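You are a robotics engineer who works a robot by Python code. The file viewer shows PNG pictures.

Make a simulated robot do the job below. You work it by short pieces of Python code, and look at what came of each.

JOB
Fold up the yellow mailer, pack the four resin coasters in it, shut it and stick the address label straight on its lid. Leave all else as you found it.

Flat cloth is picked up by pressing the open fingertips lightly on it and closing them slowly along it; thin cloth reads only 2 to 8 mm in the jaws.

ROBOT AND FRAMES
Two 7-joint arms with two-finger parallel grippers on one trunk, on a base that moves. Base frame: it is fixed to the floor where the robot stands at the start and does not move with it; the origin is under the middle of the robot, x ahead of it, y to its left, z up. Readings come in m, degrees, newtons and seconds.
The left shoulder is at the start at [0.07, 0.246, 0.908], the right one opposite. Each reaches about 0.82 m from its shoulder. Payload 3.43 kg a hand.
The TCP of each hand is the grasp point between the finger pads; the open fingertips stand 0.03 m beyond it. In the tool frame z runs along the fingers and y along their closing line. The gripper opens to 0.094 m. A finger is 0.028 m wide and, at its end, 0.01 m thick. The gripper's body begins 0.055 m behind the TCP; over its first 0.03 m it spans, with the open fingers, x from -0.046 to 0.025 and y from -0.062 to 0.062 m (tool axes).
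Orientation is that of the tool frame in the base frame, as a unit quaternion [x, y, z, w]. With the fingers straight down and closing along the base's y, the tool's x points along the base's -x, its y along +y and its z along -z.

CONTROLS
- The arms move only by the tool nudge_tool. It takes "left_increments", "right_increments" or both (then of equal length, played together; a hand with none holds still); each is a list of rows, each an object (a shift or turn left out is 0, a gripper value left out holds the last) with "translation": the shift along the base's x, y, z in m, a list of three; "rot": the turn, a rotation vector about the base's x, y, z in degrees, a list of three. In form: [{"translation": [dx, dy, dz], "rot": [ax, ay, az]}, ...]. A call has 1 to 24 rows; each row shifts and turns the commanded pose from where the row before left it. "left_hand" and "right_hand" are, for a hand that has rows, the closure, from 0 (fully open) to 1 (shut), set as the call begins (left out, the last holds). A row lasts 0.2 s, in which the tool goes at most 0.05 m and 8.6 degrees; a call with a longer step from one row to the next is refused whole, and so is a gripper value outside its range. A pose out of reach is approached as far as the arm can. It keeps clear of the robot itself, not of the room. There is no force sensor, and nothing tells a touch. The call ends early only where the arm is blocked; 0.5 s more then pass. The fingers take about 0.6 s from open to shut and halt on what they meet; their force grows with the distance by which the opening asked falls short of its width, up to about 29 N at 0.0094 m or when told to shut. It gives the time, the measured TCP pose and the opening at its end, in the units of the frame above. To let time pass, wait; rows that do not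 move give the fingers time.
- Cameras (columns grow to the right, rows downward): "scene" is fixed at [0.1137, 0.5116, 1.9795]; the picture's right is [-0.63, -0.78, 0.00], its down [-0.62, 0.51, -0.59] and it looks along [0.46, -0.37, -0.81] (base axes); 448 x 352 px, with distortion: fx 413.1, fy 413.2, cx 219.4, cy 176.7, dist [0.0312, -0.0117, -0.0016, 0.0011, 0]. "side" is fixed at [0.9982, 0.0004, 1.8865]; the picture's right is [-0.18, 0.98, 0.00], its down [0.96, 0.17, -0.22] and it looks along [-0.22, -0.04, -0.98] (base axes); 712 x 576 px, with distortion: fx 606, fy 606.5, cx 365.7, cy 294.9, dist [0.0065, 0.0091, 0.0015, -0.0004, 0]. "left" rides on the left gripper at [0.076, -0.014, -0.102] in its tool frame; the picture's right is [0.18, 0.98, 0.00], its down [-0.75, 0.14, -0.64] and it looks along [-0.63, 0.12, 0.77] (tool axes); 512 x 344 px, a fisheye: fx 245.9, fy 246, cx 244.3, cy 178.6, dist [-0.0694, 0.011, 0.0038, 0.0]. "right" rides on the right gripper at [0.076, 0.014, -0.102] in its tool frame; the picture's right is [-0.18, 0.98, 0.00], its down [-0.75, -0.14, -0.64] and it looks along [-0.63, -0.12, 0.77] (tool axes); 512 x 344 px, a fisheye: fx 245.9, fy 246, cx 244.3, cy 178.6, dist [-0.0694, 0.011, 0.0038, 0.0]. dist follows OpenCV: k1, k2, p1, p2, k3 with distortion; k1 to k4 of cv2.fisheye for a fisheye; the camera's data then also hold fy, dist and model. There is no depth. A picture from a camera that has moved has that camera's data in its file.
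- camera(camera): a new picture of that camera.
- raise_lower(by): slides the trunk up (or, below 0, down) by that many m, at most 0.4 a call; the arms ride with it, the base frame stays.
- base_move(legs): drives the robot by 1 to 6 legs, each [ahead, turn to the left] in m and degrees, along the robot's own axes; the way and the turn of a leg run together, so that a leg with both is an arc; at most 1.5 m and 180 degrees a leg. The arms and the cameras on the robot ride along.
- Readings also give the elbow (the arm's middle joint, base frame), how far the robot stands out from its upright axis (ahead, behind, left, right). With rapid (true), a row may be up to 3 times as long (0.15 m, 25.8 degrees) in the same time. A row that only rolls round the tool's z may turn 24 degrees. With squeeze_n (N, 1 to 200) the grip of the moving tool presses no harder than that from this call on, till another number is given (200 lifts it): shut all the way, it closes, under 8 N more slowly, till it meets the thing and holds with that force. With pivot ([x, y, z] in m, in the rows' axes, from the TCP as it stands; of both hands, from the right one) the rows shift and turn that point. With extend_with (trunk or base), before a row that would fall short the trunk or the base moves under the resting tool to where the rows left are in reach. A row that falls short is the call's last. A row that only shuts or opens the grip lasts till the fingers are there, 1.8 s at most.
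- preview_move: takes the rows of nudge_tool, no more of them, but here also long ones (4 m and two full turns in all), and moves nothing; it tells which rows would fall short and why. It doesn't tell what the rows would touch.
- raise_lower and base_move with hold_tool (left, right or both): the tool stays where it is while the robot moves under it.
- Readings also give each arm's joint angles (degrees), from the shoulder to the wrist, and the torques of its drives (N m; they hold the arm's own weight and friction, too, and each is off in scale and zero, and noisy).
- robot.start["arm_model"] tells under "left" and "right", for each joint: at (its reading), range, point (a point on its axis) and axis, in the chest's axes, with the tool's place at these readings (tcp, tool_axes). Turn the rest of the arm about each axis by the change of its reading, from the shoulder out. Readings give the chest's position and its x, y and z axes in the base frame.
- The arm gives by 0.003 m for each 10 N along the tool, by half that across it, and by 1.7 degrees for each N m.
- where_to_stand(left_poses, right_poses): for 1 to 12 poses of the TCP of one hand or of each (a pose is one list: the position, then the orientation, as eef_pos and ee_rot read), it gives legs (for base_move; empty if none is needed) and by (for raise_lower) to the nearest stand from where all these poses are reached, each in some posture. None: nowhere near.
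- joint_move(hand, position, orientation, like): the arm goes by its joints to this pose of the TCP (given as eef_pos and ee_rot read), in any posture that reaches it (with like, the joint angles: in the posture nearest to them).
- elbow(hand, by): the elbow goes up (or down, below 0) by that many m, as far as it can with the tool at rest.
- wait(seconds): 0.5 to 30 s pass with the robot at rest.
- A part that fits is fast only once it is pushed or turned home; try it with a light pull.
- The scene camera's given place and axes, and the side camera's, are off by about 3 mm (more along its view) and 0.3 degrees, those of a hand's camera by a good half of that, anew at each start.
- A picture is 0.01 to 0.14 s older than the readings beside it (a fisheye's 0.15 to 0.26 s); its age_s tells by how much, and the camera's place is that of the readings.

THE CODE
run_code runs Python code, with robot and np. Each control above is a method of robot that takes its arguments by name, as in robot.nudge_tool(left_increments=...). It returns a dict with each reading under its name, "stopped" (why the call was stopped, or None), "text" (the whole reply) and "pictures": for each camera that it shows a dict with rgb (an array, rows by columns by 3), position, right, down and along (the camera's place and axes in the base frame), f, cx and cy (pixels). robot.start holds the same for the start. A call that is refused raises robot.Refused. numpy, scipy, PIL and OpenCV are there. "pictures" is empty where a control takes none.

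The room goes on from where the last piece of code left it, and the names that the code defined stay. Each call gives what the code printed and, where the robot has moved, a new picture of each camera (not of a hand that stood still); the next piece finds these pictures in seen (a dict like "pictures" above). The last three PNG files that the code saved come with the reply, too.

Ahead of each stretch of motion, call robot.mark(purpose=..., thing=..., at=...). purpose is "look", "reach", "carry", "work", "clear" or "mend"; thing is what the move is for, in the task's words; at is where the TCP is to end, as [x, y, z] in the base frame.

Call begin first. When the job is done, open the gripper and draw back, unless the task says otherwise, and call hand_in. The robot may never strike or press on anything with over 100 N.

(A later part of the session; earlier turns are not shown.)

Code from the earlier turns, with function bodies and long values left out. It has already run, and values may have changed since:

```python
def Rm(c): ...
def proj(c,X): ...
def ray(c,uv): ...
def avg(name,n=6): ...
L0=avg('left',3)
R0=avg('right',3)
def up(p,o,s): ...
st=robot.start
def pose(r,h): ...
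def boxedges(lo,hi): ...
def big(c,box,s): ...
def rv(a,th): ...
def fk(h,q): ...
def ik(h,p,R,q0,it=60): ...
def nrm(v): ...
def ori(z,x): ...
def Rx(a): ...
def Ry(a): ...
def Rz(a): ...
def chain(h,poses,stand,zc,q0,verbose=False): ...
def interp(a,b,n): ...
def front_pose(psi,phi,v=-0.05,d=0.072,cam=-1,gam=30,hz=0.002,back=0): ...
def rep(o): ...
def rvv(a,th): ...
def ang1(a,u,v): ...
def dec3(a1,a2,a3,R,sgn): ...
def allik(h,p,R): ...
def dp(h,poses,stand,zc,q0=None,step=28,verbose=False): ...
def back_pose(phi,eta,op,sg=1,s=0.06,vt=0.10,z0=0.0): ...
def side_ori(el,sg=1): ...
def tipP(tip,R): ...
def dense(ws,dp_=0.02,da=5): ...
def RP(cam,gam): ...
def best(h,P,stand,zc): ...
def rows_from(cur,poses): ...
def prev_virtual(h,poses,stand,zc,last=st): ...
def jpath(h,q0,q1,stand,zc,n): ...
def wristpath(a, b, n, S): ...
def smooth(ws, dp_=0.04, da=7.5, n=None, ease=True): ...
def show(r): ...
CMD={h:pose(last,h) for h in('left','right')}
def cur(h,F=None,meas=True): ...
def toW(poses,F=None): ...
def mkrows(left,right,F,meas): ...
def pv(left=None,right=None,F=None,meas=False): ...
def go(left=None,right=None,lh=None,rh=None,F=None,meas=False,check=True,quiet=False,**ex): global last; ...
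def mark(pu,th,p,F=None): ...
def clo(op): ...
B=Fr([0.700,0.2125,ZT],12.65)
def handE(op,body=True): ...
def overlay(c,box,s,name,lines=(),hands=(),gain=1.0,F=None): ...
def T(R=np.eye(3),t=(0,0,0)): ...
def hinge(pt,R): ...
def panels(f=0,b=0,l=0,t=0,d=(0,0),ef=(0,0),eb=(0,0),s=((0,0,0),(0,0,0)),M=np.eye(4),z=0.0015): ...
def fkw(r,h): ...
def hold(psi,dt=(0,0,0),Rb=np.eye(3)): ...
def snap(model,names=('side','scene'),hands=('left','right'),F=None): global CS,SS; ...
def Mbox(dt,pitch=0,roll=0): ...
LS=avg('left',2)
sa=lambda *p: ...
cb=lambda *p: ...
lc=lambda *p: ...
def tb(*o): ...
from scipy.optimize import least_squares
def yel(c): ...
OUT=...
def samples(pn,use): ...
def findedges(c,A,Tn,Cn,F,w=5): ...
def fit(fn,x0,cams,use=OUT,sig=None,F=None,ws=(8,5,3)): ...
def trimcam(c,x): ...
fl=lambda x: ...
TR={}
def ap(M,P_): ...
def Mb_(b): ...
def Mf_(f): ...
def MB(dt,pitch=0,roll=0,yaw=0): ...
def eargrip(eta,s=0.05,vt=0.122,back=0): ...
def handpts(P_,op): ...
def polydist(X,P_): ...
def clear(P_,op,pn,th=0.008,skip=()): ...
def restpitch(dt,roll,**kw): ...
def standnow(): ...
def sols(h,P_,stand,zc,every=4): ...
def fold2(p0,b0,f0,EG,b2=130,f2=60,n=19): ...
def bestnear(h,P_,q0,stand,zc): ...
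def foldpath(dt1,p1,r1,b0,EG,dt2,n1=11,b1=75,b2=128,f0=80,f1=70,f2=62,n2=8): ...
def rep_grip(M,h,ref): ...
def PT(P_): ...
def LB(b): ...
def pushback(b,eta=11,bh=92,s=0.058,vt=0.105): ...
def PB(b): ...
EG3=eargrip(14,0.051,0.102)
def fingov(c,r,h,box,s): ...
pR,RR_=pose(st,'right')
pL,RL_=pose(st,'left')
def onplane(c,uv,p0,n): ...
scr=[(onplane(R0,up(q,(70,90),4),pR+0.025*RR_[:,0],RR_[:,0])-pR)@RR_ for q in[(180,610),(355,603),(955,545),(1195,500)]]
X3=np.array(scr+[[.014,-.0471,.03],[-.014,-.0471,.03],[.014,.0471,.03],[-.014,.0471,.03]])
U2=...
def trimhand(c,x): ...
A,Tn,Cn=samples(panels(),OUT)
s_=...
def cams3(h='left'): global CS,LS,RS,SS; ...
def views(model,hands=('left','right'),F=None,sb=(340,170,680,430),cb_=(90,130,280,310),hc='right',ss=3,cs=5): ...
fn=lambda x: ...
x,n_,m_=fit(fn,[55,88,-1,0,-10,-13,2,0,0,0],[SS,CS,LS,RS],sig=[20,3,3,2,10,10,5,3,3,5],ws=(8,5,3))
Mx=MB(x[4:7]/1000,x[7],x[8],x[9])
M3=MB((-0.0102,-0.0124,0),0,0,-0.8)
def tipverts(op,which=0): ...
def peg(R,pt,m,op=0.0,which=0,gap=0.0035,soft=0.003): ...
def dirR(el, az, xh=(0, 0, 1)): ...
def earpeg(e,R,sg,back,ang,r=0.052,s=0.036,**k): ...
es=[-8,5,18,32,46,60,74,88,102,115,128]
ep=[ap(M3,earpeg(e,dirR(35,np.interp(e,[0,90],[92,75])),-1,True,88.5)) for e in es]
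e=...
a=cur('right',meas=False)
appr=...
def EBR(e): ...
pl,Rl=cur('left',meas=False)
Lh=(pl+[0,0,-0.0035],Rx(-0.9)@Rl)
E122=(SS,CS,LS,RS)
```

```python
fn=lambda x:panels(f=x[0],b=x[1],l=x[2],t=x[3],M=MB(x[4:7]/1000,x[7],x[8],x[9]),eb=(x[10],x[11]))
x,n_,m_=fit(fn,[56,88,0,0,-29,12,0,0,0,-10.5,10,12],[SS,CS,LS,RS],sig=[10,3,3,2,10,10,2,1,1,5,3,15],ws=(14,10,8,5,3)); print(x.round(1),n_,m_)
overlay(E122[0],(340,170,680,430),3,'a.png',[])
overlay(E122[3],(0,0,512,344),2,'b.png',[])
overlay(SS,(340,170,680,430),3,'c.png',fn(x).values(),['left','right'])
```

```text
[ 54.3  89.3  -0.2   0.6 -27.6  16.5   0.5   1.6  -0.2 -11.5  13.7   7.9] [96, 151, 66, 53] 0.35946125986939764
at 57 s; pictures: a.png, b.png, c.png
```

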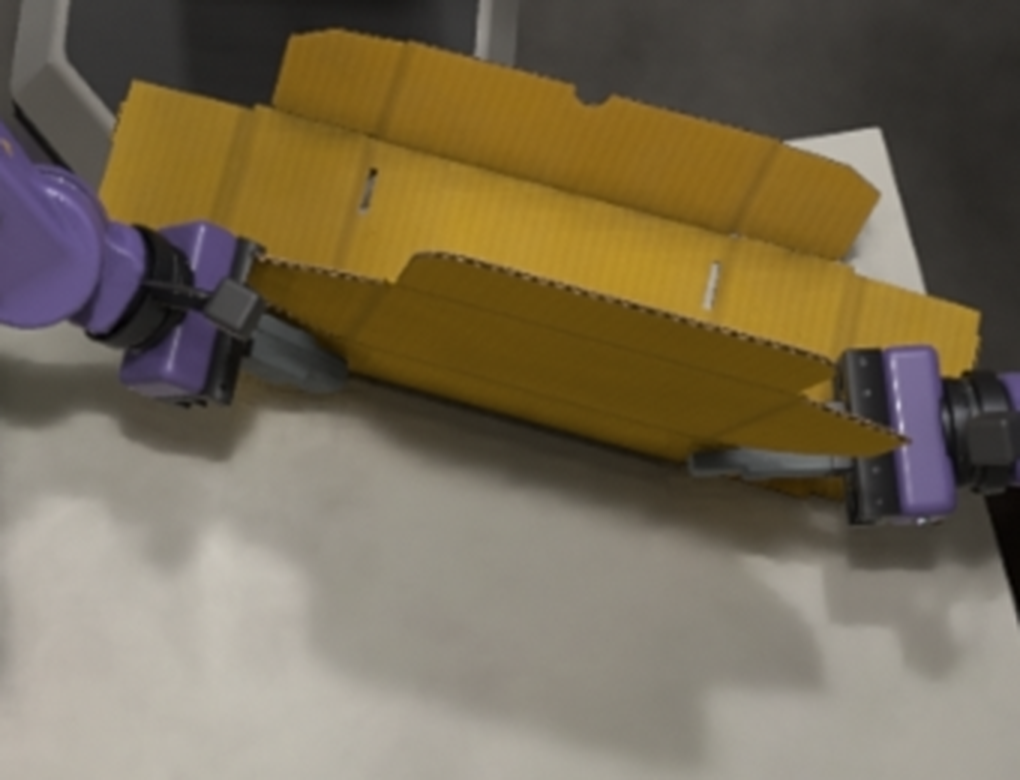

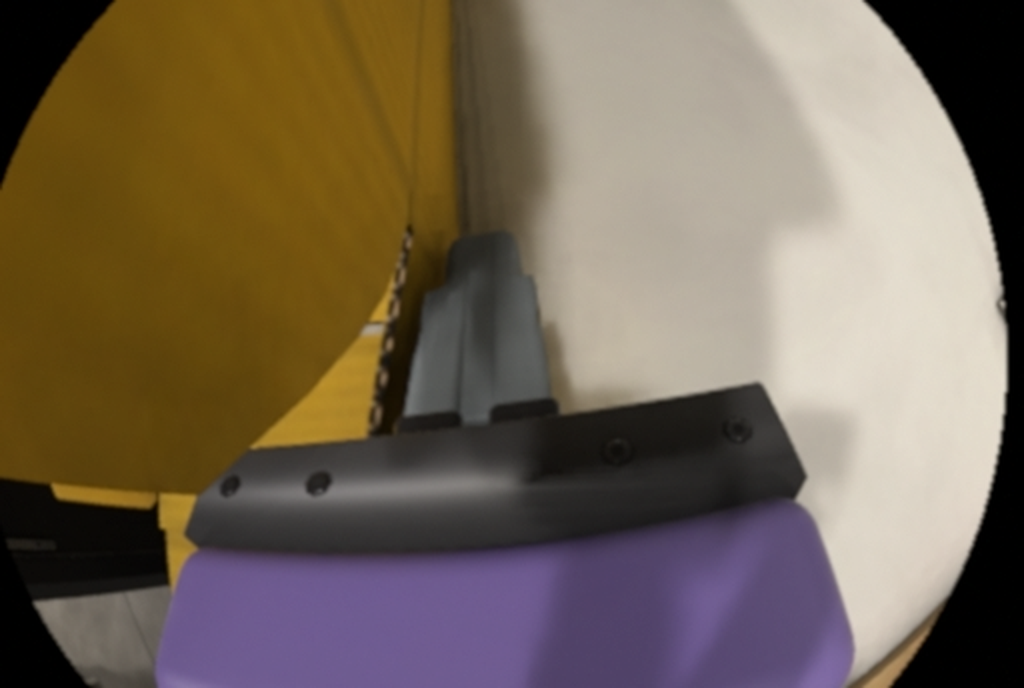

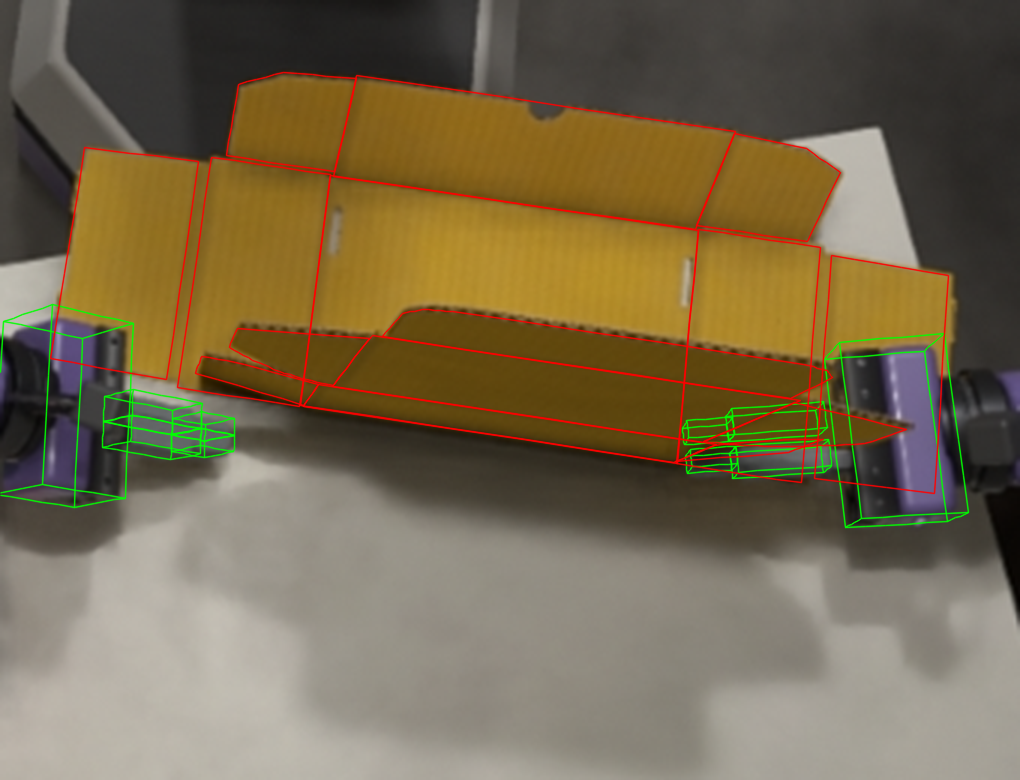

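```python
def Me_(e,sg): return hinge([0,sg*.114,.0015],Rx(sg*e))
def egrip(sg,back,eta,s=0.038,r=0.02,off=0,camup=1):
    k=1 if back else -1
    R=ori([-k*np.sin(np.radians(eta)),-sg*np.cos(np.radians(eta)),0],[k*camup,0,0]) if eta<89 else ori([-k,0,0],[0,sg*camup,0])
    return np.array([k*(.0745+s),sg*(.114+r),.0015])-(0.03+off)*R[:,2],R
Mcur=MB((-0.0276,0.0165,0),0,0,-11.5); HL=ap(Mcur,(np.array([.0745,.114,0]),np.eye(3)))[0]; print(HL)
def Myaw(y): return hinge(HL,Rz(y+11.5))@Mcur
bb=88.5
def GBR(e,y,off=0): return ap(Myaw(y)@Mb_(bb)@Me_(e,-1),egrip(-1,True,30,off=off))
a=cur('right',meas=False); G=GBR(8,-11.5)
appr=smooth([a,(a[0]-0.03*a[1][:,2]+[-0.004,0,0.004],a[1]),GBR(8,-11.5,0.06),G],0.025,6)
pn=panels(f=55,b=bb,eb=(11,8),M=Mcur)
for P_ in appr: print(P_[0].round(3),clear(P_,0.04,pn,0.012))
es=np.linspace(8,124,17)[1:]; ys=np.interp(es,[8,70],[-11.5,-4.5])
fp=[GBR(e,y) for e,y in zip(es,ys)]
for e,y,P_ in list(zip(es,ys,fp))[::3]: print(e,clear(P_,0.007,panels(f=55,b=bb,eb=(4,e),M=Myaw(y)),0.015,['ebR']))
print(pv(right=appr[1::2]+[G]+fp))
```

```text
[0.06663673 0.09850559 0.        ]
[ 0.042 -0.218  0.054] ['tip-/ebR 11']
[ 0.034 -0.23   0.069] ['tip-/ebR 8']
[ 0.017 -0.227  0.077] ['tip-/ebR 7']
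[ 0.001 -0.224  0.082] ['tip-/ebR 12']
[-0.009 -0.213  0.084] []
[-0.005 -0.194  0.073] []
[ 0.002 -0.176  0.061] []
[ 0.007 -0.169  0.055] []
15.25 ['tip+/back 12', 'tip-/back 12']
37.0 ['tip+/back 12', 'tip-/back 12']
58.75 ['tip+/back 12', 'tip-/back 12']
80.5 ['tip+/back 12', 'tip-/back 12']
102.25 ['tip+/back 12', 'tip-/back 8']
124.0 ['tip+/back 11', 'tip-/back 2']
every row is in reach
at 57 s; pictures: scene, side
```

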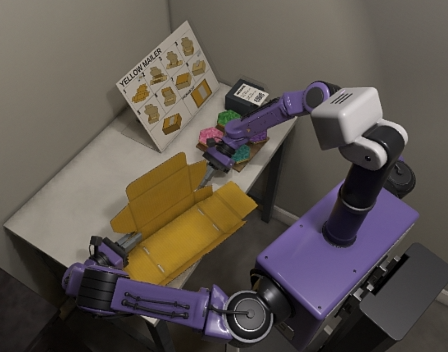

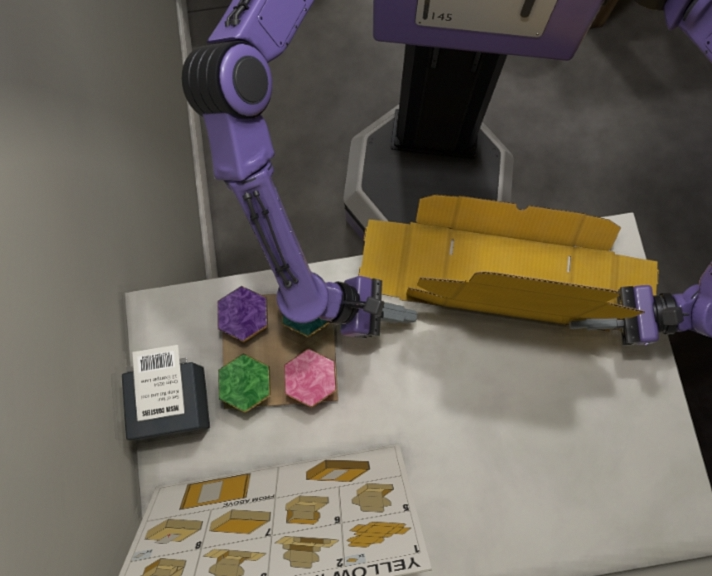

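```python
def GBR(e,y,off=0): return ap(Myaw(y)@Mb_(bb)@Me_(e,-1),egrip(-1,True,30,r=0.028,s=0.04,off=off))
G=GBR(8,-11.5)
appr=smooth([a,(a[0]-0.03*a[1][:,2]+[-0.004,0,0.004],a[1]),GBR(8,-11.5,0.052),G],0.025,6)
mark('mend','back-right ear of the yellow mailer',G[0])
go(right=appr,rh=clo(0.038),quiet=True)
go(right=[G]*2,rh=1)
fp=[GBR(e,y) for e,y in zip(es,ys)]
mark('work','back-right ear of the yellow mailer',fp[-1][0])
go(right=fp)
cams3()
x,n_,m_=fit(fn,[55,88,0,0,-14,-1,0,0,0,-4.5,4,124],[SS,CS,LS,RS],sig=[10,3,3,2,10,10,2,1,1,5,3,5],ws=(10,8,5,3)); print(x.round(1),n_,m_)
views(fn(x).values(),hc='left')
```

```text
t 59.1 stopped None
left box [0.0665 0.1192 0.0552] z [-0.01 -0.98 -0.22] x [ 0.02 -0.22  0.98] open 0.0067 [100.7, 38.3, 13.9, 73.5, 76.0, -88.6, 60.5]
right box [ 0.0043 -0.1778  0.057 ] z [ 0.28  0.82 -0.5 ] x [0.19 0.47 0.86] open 0.0063 [103.5, 31.3, 36.5, 95.3, 47.7, -30.7, 53.7]
base [0.227, 0.0561, 3.6] chest z 1.1546
 err right [-0.3 -1.7  0.3] [-0.1 -0.1 -0.1]
t 62.9 stopped None
left box [0.0657 0.1166 0.0561] z [-0.01 -0.98 -0.22] x [ 0.02 -0.22  0.98] open 0.0067 [100.8, 38.2, 14.0, 73.8, 76.2, -88.3, 60.2]
right box [ 0.0066 -0.0941  0.059 ] z [ 0.67 -0.54 -0.51] x [ 0.41 -0.3   0.86] open 0.0069 [50.4, -0.8, 95.4, 83.7, -61.6, 140.4, 45.5]
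base [0.227, 0.0561, 3.6] chest z 1.1543
 err right [-1.3  1.2  1.3] [-0.6 -0.1  0.4]
[ 5.490e+01  9.040e+01 -2.600e+00 -5.000e-01 -1.200e+01 -9.400e+00
  2.000e-01  1.000e-01 -2.000e-01 -2.900e+00  9.300e+00  1.422e+02] [127, 128, 45, 65] 0.44966016041208556
at 63 s; pictures: scene, right, side, a.png, b.png, c.png
```

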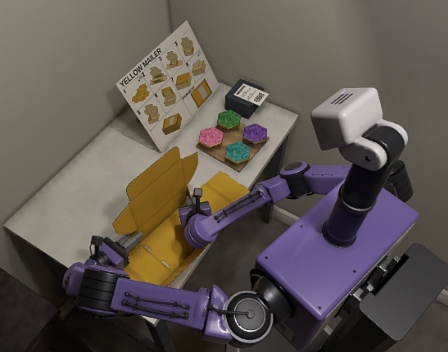

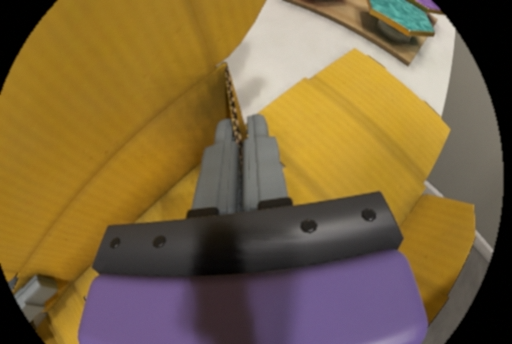

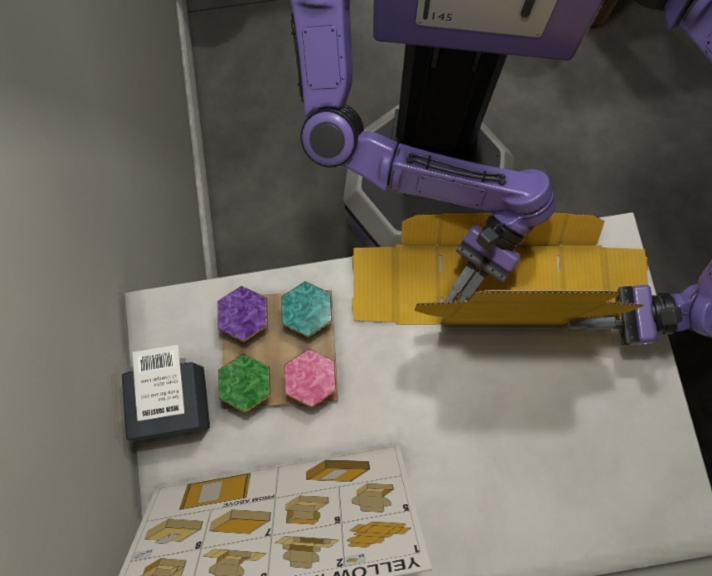

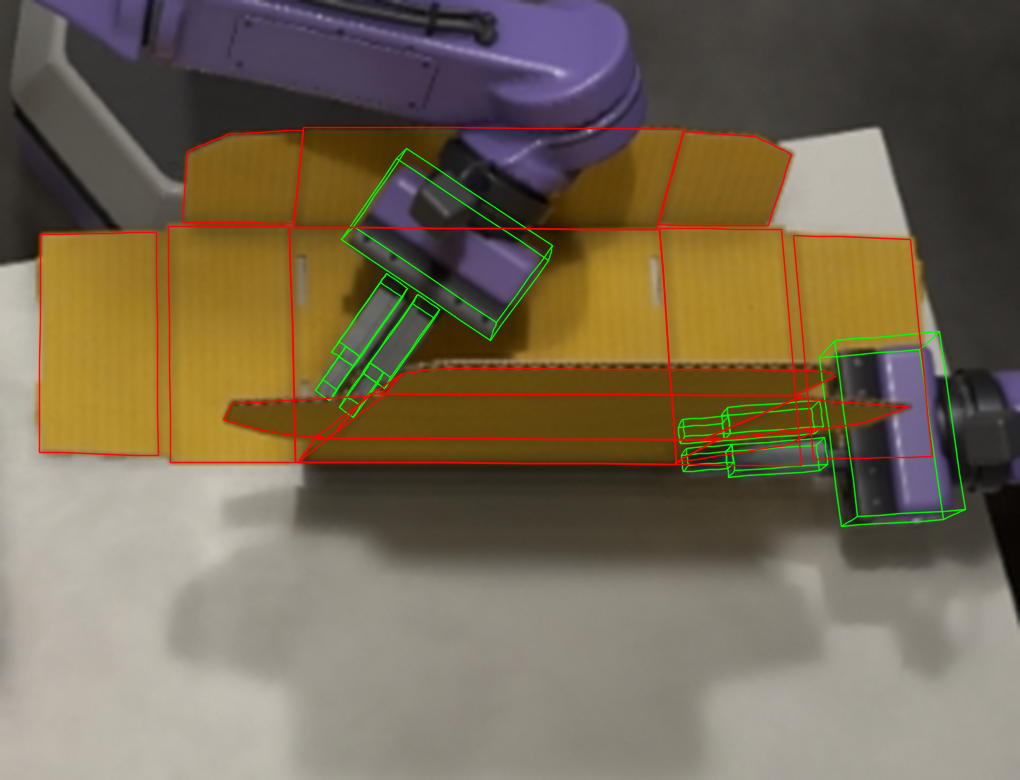

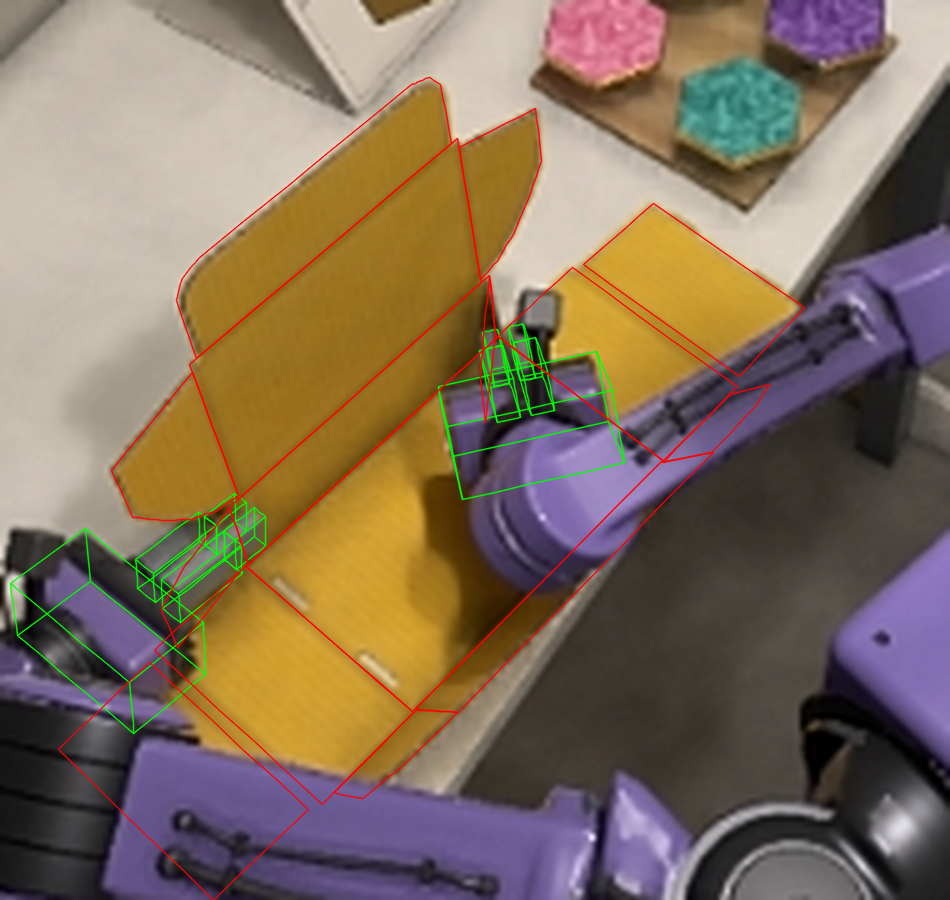

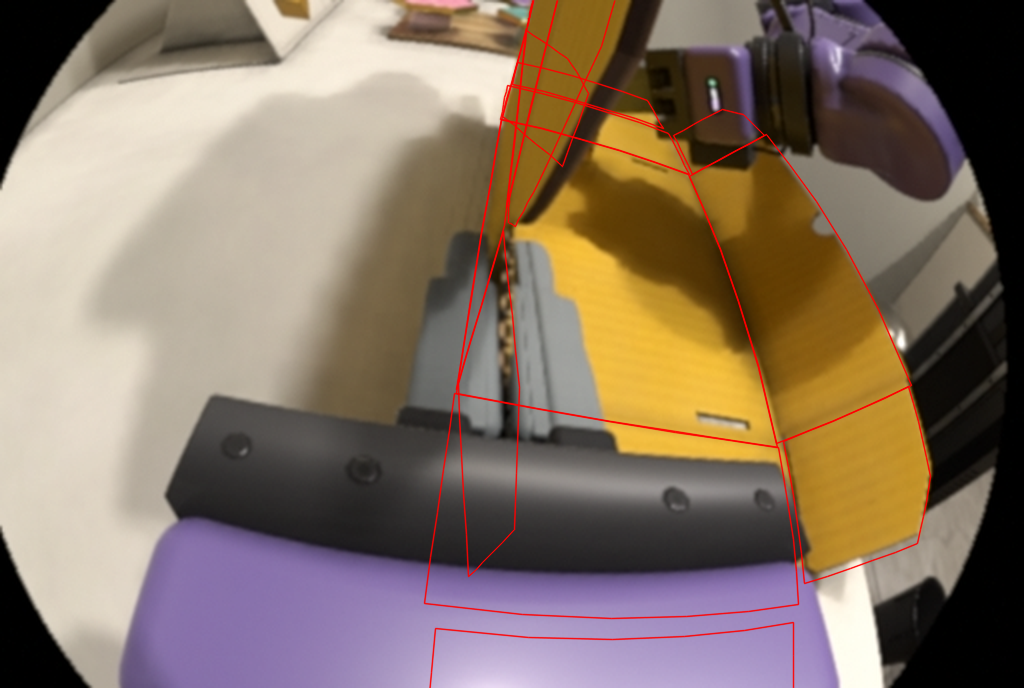

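```python
np.set_printoptions(suppress=True,linewidth=160)
mark('clear','back-right ear of the yellow mailer',GBR(68,-4.5,0.02)[0])
go(right=[GBR(e,-4.5) for e in(119,111,103)],quiet=True)
go(right=[GBR(e,-4.5,o) for e,o in((96,0),(88,0.003),(80,0.008),(73,0.015),(68,0.02))],rh=clo(0.056))
cams3()
USE=dict(OUT); 
x,n_,m_=fit(fn,[55,89,-1,0,-12,-9,0,0,0,-3,4,70],[SS,CS,LS,RS],sig=[10,3,3,2,10,10,2,1,1,5,3,15],ws=(10,8,5,3)); print(x.round(1),n_,m_)
views(fn(x).values())
```

```text
t 65.3 stopped None
left box [0.0652 0.1193 0.0553] z [-0.01 -0.98 -0.22] x [ 0.02 -0.22  0.98] open 0.0067 [100.8, 38.4, 13.9, 73.6, 76.1, -88.6, 60.5]
right box [-0.0212 -0.15    0.0682] z [ 0.81  0.26 -0.52] x [0.5  0.15 0.85] open 0.0562 [42.6, 41.3, 102.9, 121.1, -18.4, 65.8, 47.6]
base [0.227, 0.0561, 3.6] chest z 1.152
 err right [-3.6  0.4 -0. ] [-0.1 -0.  -0.2]
[ 57.1  88.8  -2.6   3.9 -13.6  -6.   -1.6  -0.9   0.2  -2.8   8.9  62.6] [88, 143, 89, 30] 0.37772665176714837
at 65 s; pictures: scene, right, side, a.png, b.png, c.png
```

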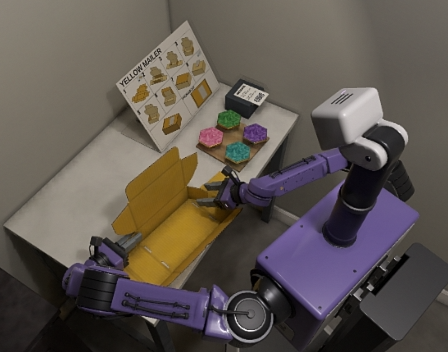

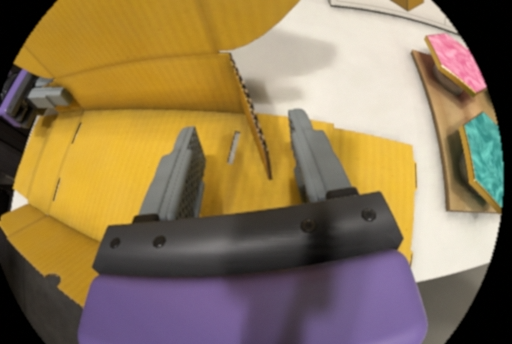

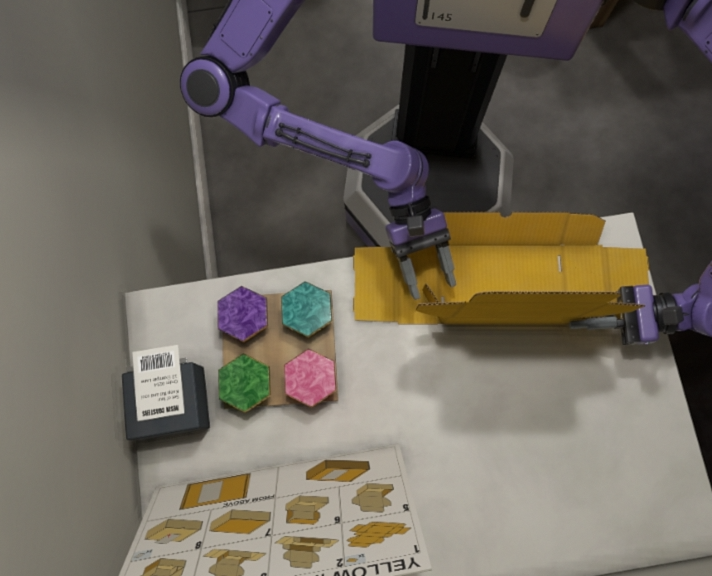

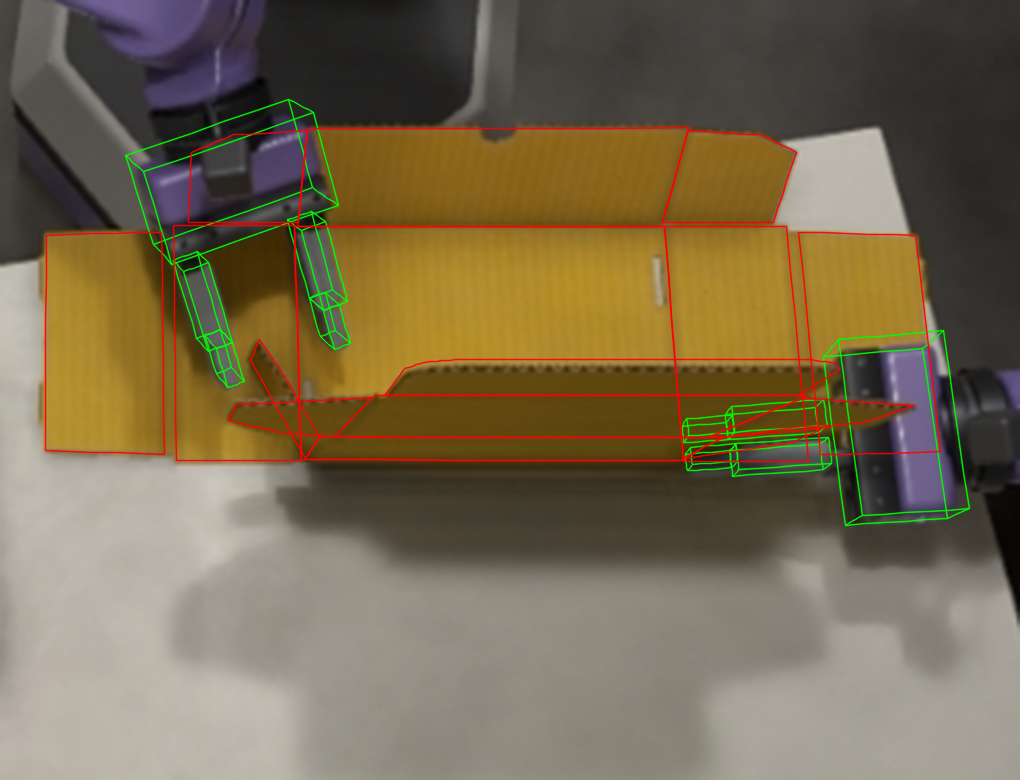

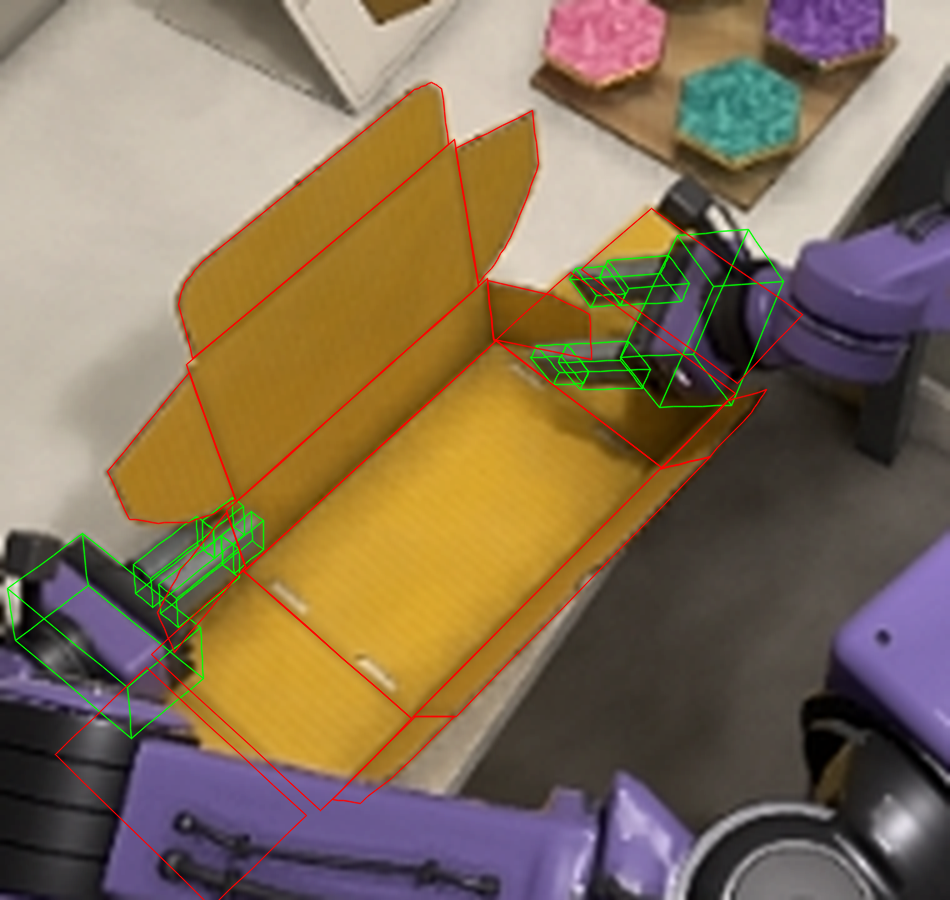

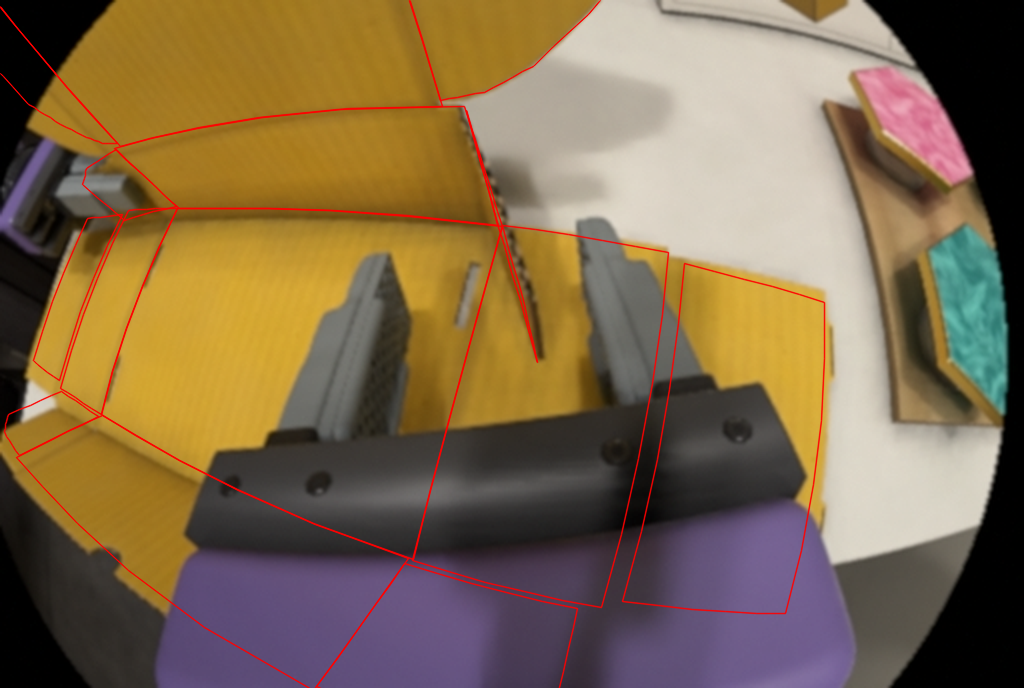

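```python
fn2=lambda x:panels(f=x[0],b=x[1],l=x[2],t=x[3],M=MB(x[4:7]/1000,x[7],x[8],x[9]),eb=(x[10],x[11]),d=(0,x[12]))
for e0 in(10,25):
    x2,n_,m_=fit(fn2,[55,89,0,0,-36,32,0,0,0,-17.5,18,e0,0],list(E122),sig=[10,3,3,2,10,10,2,1,1,5,3,15,10],ws=(14,10,8,5,3)); print(x2.round(1),n_,m_)
overlay(E122[3],(0,0,512,344),2,'b.png',fn2(x2).values())
overlay(E122[1],(90,130,280,310),5,'a.png',fn2(x2).values(),gain=1.3)
```

```text
[ 55.3  88.2  -0.5  -0.1 -37.2  40.8  -1.1   0.5  -0.3 -19.   16.7  13.6  -0.5] [95, 122, 70, 12] 0.4470852954818706
[ 55.3  88.2  -0.4   0.1 -37.2  40.9  -1.    0.5  -0.3 -18.9  15.7  13.6  -0.4] [93, 124, 73, 12] 0.4113540686895574
at 65 s; pictures: b.png, a.png
```

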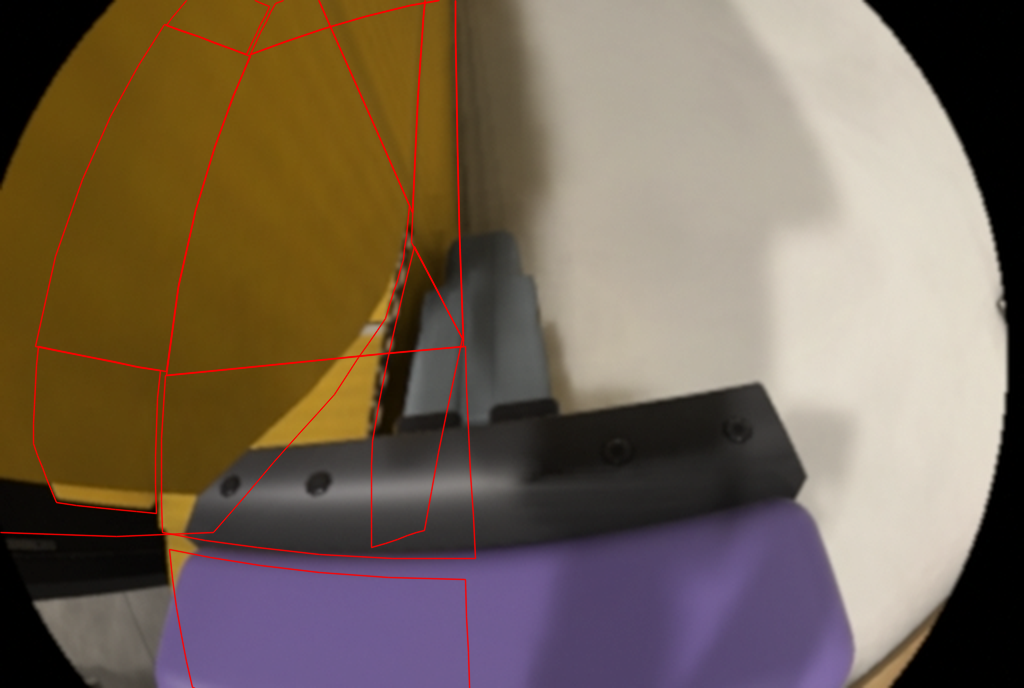

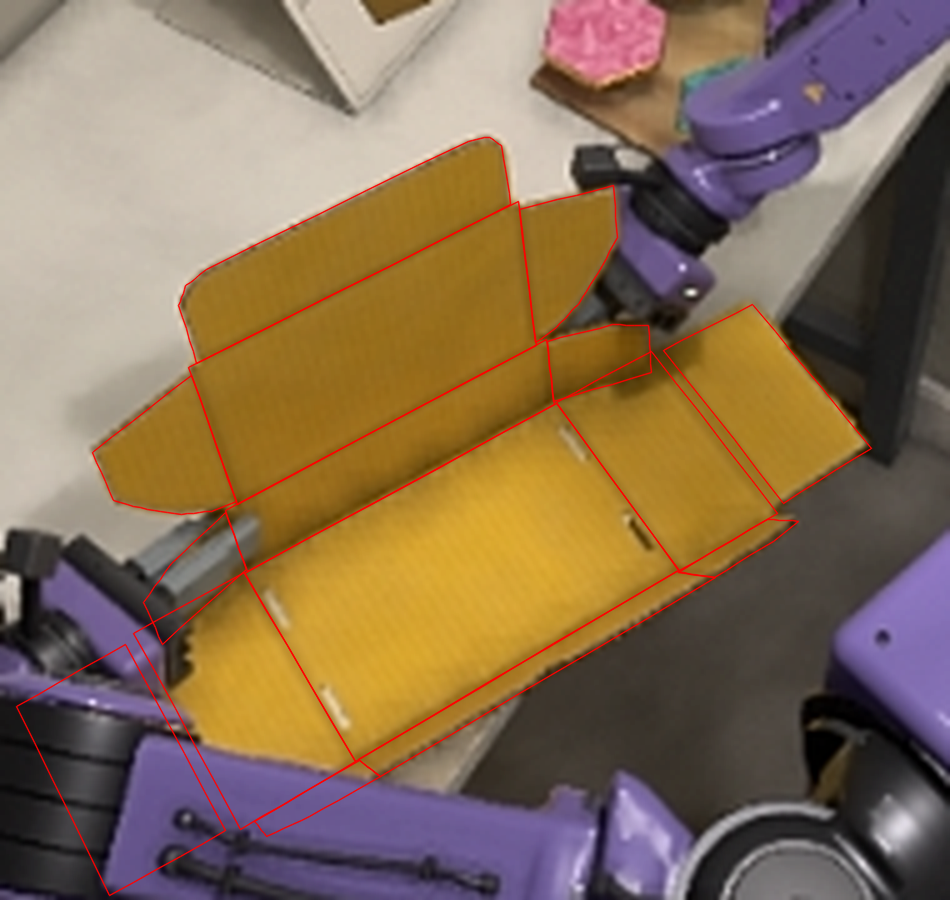

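```python
DEF=dict(f=55,b=88.5,l=-1,t=0,du=-13,dv=-8,dz=0,pitch=0,roll=0,yaw=-2.9,efL=0,efR=0,ebL=3,ebR=62,aL=0,aR=0,s1L=0,s1R=0,s2L=0,s2R=0,dL=0,dR=0)
def MS(S): return MB((S['du']/1000,S['dv']/1000,S['dz']/1000),S['pitch'],S['roll'],S['yaw'])
def PS(S,**k):
    S=dict(S,**k); return panels(f=S['f'],b=S['b'],l=S['l'],t=S['t'],d=(S['dL'],S['dR']),ef=(S['efL'],S['efR']),eb=(S['ebL'],S['ebR']),s=((S['aL'],S['s1L'],S['s2L']),(S['aR'],S['s1R'],S['s2R'])),M=MS(S))
def fitS(S,free,cams=None,use=OUT,ws=(10,7,5,3)):
    ks=list(free); x,n_,m_=fit(lambda x:PS(S,**dict(zip(ks,x))),[S[k] for k in ks],cams or [SS,CS,LS,RS],use=use,sig=[free[k] for k in ks],ws=ws)
    print({k:round(float(v),1) for k,v in zip(ks,x)},n_,round(m_,2)); return dict(S,**dict(zip(ks,map(float,x))))
ST=fitS(DEF,dict(f=10,b=3,l=3,du=10,dv=10,yaw=5,ebR=10))
def GFR(e,off=0,S=None):
    S=S or ST; return ap(MS(S)@Mf_(S['f'])@Me_(e,-1),egrip(-1,False,90,s=0.032,r=0.044,off=off,camup=-1))
a=cur('right',meas=False); G=GFR(0)
appr=smooth([a,(a[0]+[-0.04,-0.005,0.045],interp(a,G,3)[0][1]),GFR(0,0.06),G],0.03,8)
for P_ in appr: print(P_[0].round(3),clear(P_,0.045,PS(ST),0.012))
fp=[GFR(e) for e in np.linspace(0,118,16)[1:]]
for e in(40,80,118): print(clear(GFR(e),0.007,PS(ST,efR=e),0.015,['efR']))
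print(len(appr),pv(right=appr[1::2]+[G]+fp))
```

```text
{'f': 55.5, 'b': 89.5, 'l': -1.2, 'du': -12.9, 'dv': -6.0, 'yaw': -2.8, 'ebR': 62.3} [86, 142, 82, 29] 0.4
[-0.025 -0.152  0.081] ['tip+/ebR 11']
[-0.036 -0.153  0.098] []
[-0.048 -0.155  0.11 ] []
[-0.062 -0.156  0.113] []
[-0.077 -0.156  0.113] []
[-0.093 -0.157  0.112] []
[-0.109 -0.158  0.112] []
[-0.124 -0.158  0.111] ['tip-/efR 4']
[-0.141 -0.159  0.109] ['tip-/efR 12']
[-0.157 -0.159  0.106] []
[-0.157 -0.161  0.088] []
[-0.14  -0.162  0.064] []
[-0.13  -0.162  0.053] ['tip-/table 9']
[]
[]
[]
13 every row is in reach
at 65 s; pictures: scene, side
```

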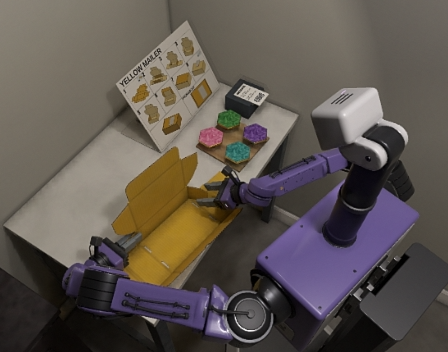

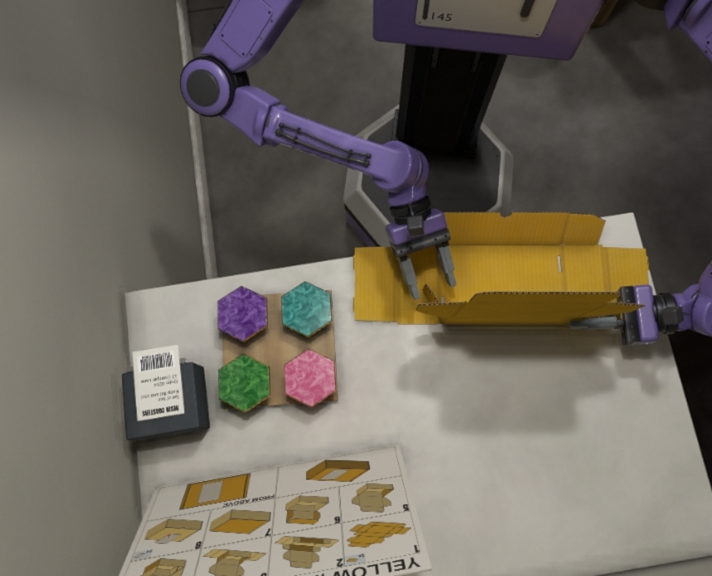

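```python
CMD['right']=(CMD['right'][0]+B.d([-0.0015,0,0.0003]),CMD['right'][1])
a=cur('right',meas=False)
appr=smooth([a,(a[0]+[-0.04,-0.005,0.052],interp(a,G,3)[0][1]),GFR(0,0.075),G],0.035,8)
print([clear(P_,0.045,PS(ST),0.01) for P_ in appr])
mark('reach','front-right ear of the yellow mailer',G[0])
go(right=appr,rh=clo(0.04),quiet=True)
go(right=[G]*2,rh=1)
mark('work','front-right ear of the yellow mailer',GFR(110)[0])
go(right=[GFR(e) for e in list(np.linspace(0,110,15)[1:])+[105,97]])
mark('clear','front-right ear of the yellow mailer',GFR(62,0.06)[0])
go(right=[GFR(e,o) for e,o in((89,0),(81,0.003),(73,0.012),(66,0.035),(62,0.06))],rh=clo(0.056))
cams3()
ST=fitS(dict(ST,efR=60),dict(f=10,b=3,l=3,du=10,dv=10,yaw=5,ebR=10,efR=15))
views(PS(ST).values())
```

```text
[[], [], [], [], [], [], [], [], [], [], [], [], ['tip-/table 9']]
t 69.0 stopped None
left box [0.0655 0.1195 0.0553] z [-0.01 -0.98 -0.22] x [ 0.02 -0.22  0.98] open 0.0067 [101.0, 38.4, 13.8, 73.8, 76.1, -88.4, 60.5]
right box [-0.1284 -0.1602  0.0514] z [ 0.56 -0.03 -0.82] x [0.05 1.   0.  ] open 0.0064 [76.1, 35.0, 71.9, 132.4, -2.4, 101.4, -20.9]
base [0.2269, 0.0561, 3.6] chest z 1.1519
 err right [ 2.   1.9 -1.2] [0.1 0.1 0.1]
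t 72.7 stopped None
left box [0.0653 0.1194 0.0553] z [-0.   -0.98 -0.22] x [ 0.03 -0.22  0.98] open 0.0067 [100.8, 38.4, 13.8, 73.6, 76.1, -88.5, 60.5]
right box [-0.0911 -0.1135  0.077 ] z [ 0.56 -0.02 -0.83] x [-0.82 -0.08 -0.56] open 0.0064 [101.8, 16.2, 59.6, 123.4, 24.0, 84.5, -97.2]
base [0.227, 0.0561, 3.6] chest z 1.1529
 err right [ 0.9  1.  -0.3] [0.3 0.2 0. ]
t 74.1 stopped None
left box [0.0652 0.1192 0.0554] z [-0.01 -0.98 -0.22] x [ 0.03 -0.22  0.97] open 0.0067 [101.0, 38.4, 13.7, 73.8, 76.0, -88.4, 60.5]
right box [-0.132  -0.1368  0.1238] z [ 0.57 -0.03 -0.82] x [-0.7   0.51 -0.5 ] open 0.0557 [100.7, 26.3, 67.7, 135.7, 20.6, 97.1, -70.8]
base [0.227, 0.0561, 3.6] chest z 1.1528
 err right [-0.7  1.8 -0.2] [ 0.1 -0.   0. ]
{'f': 54.0, 'b': 89.7, 'l': -2.4, 'du': -13.8, 'dv': -6.3, 'yaw': -3.0, 'ebR': 61.0, 'efR': 50.8} [95, 151, 71, 79] 0.48
at 74 s; pictures: scene, right, side, a.png, b.png, c.png
```

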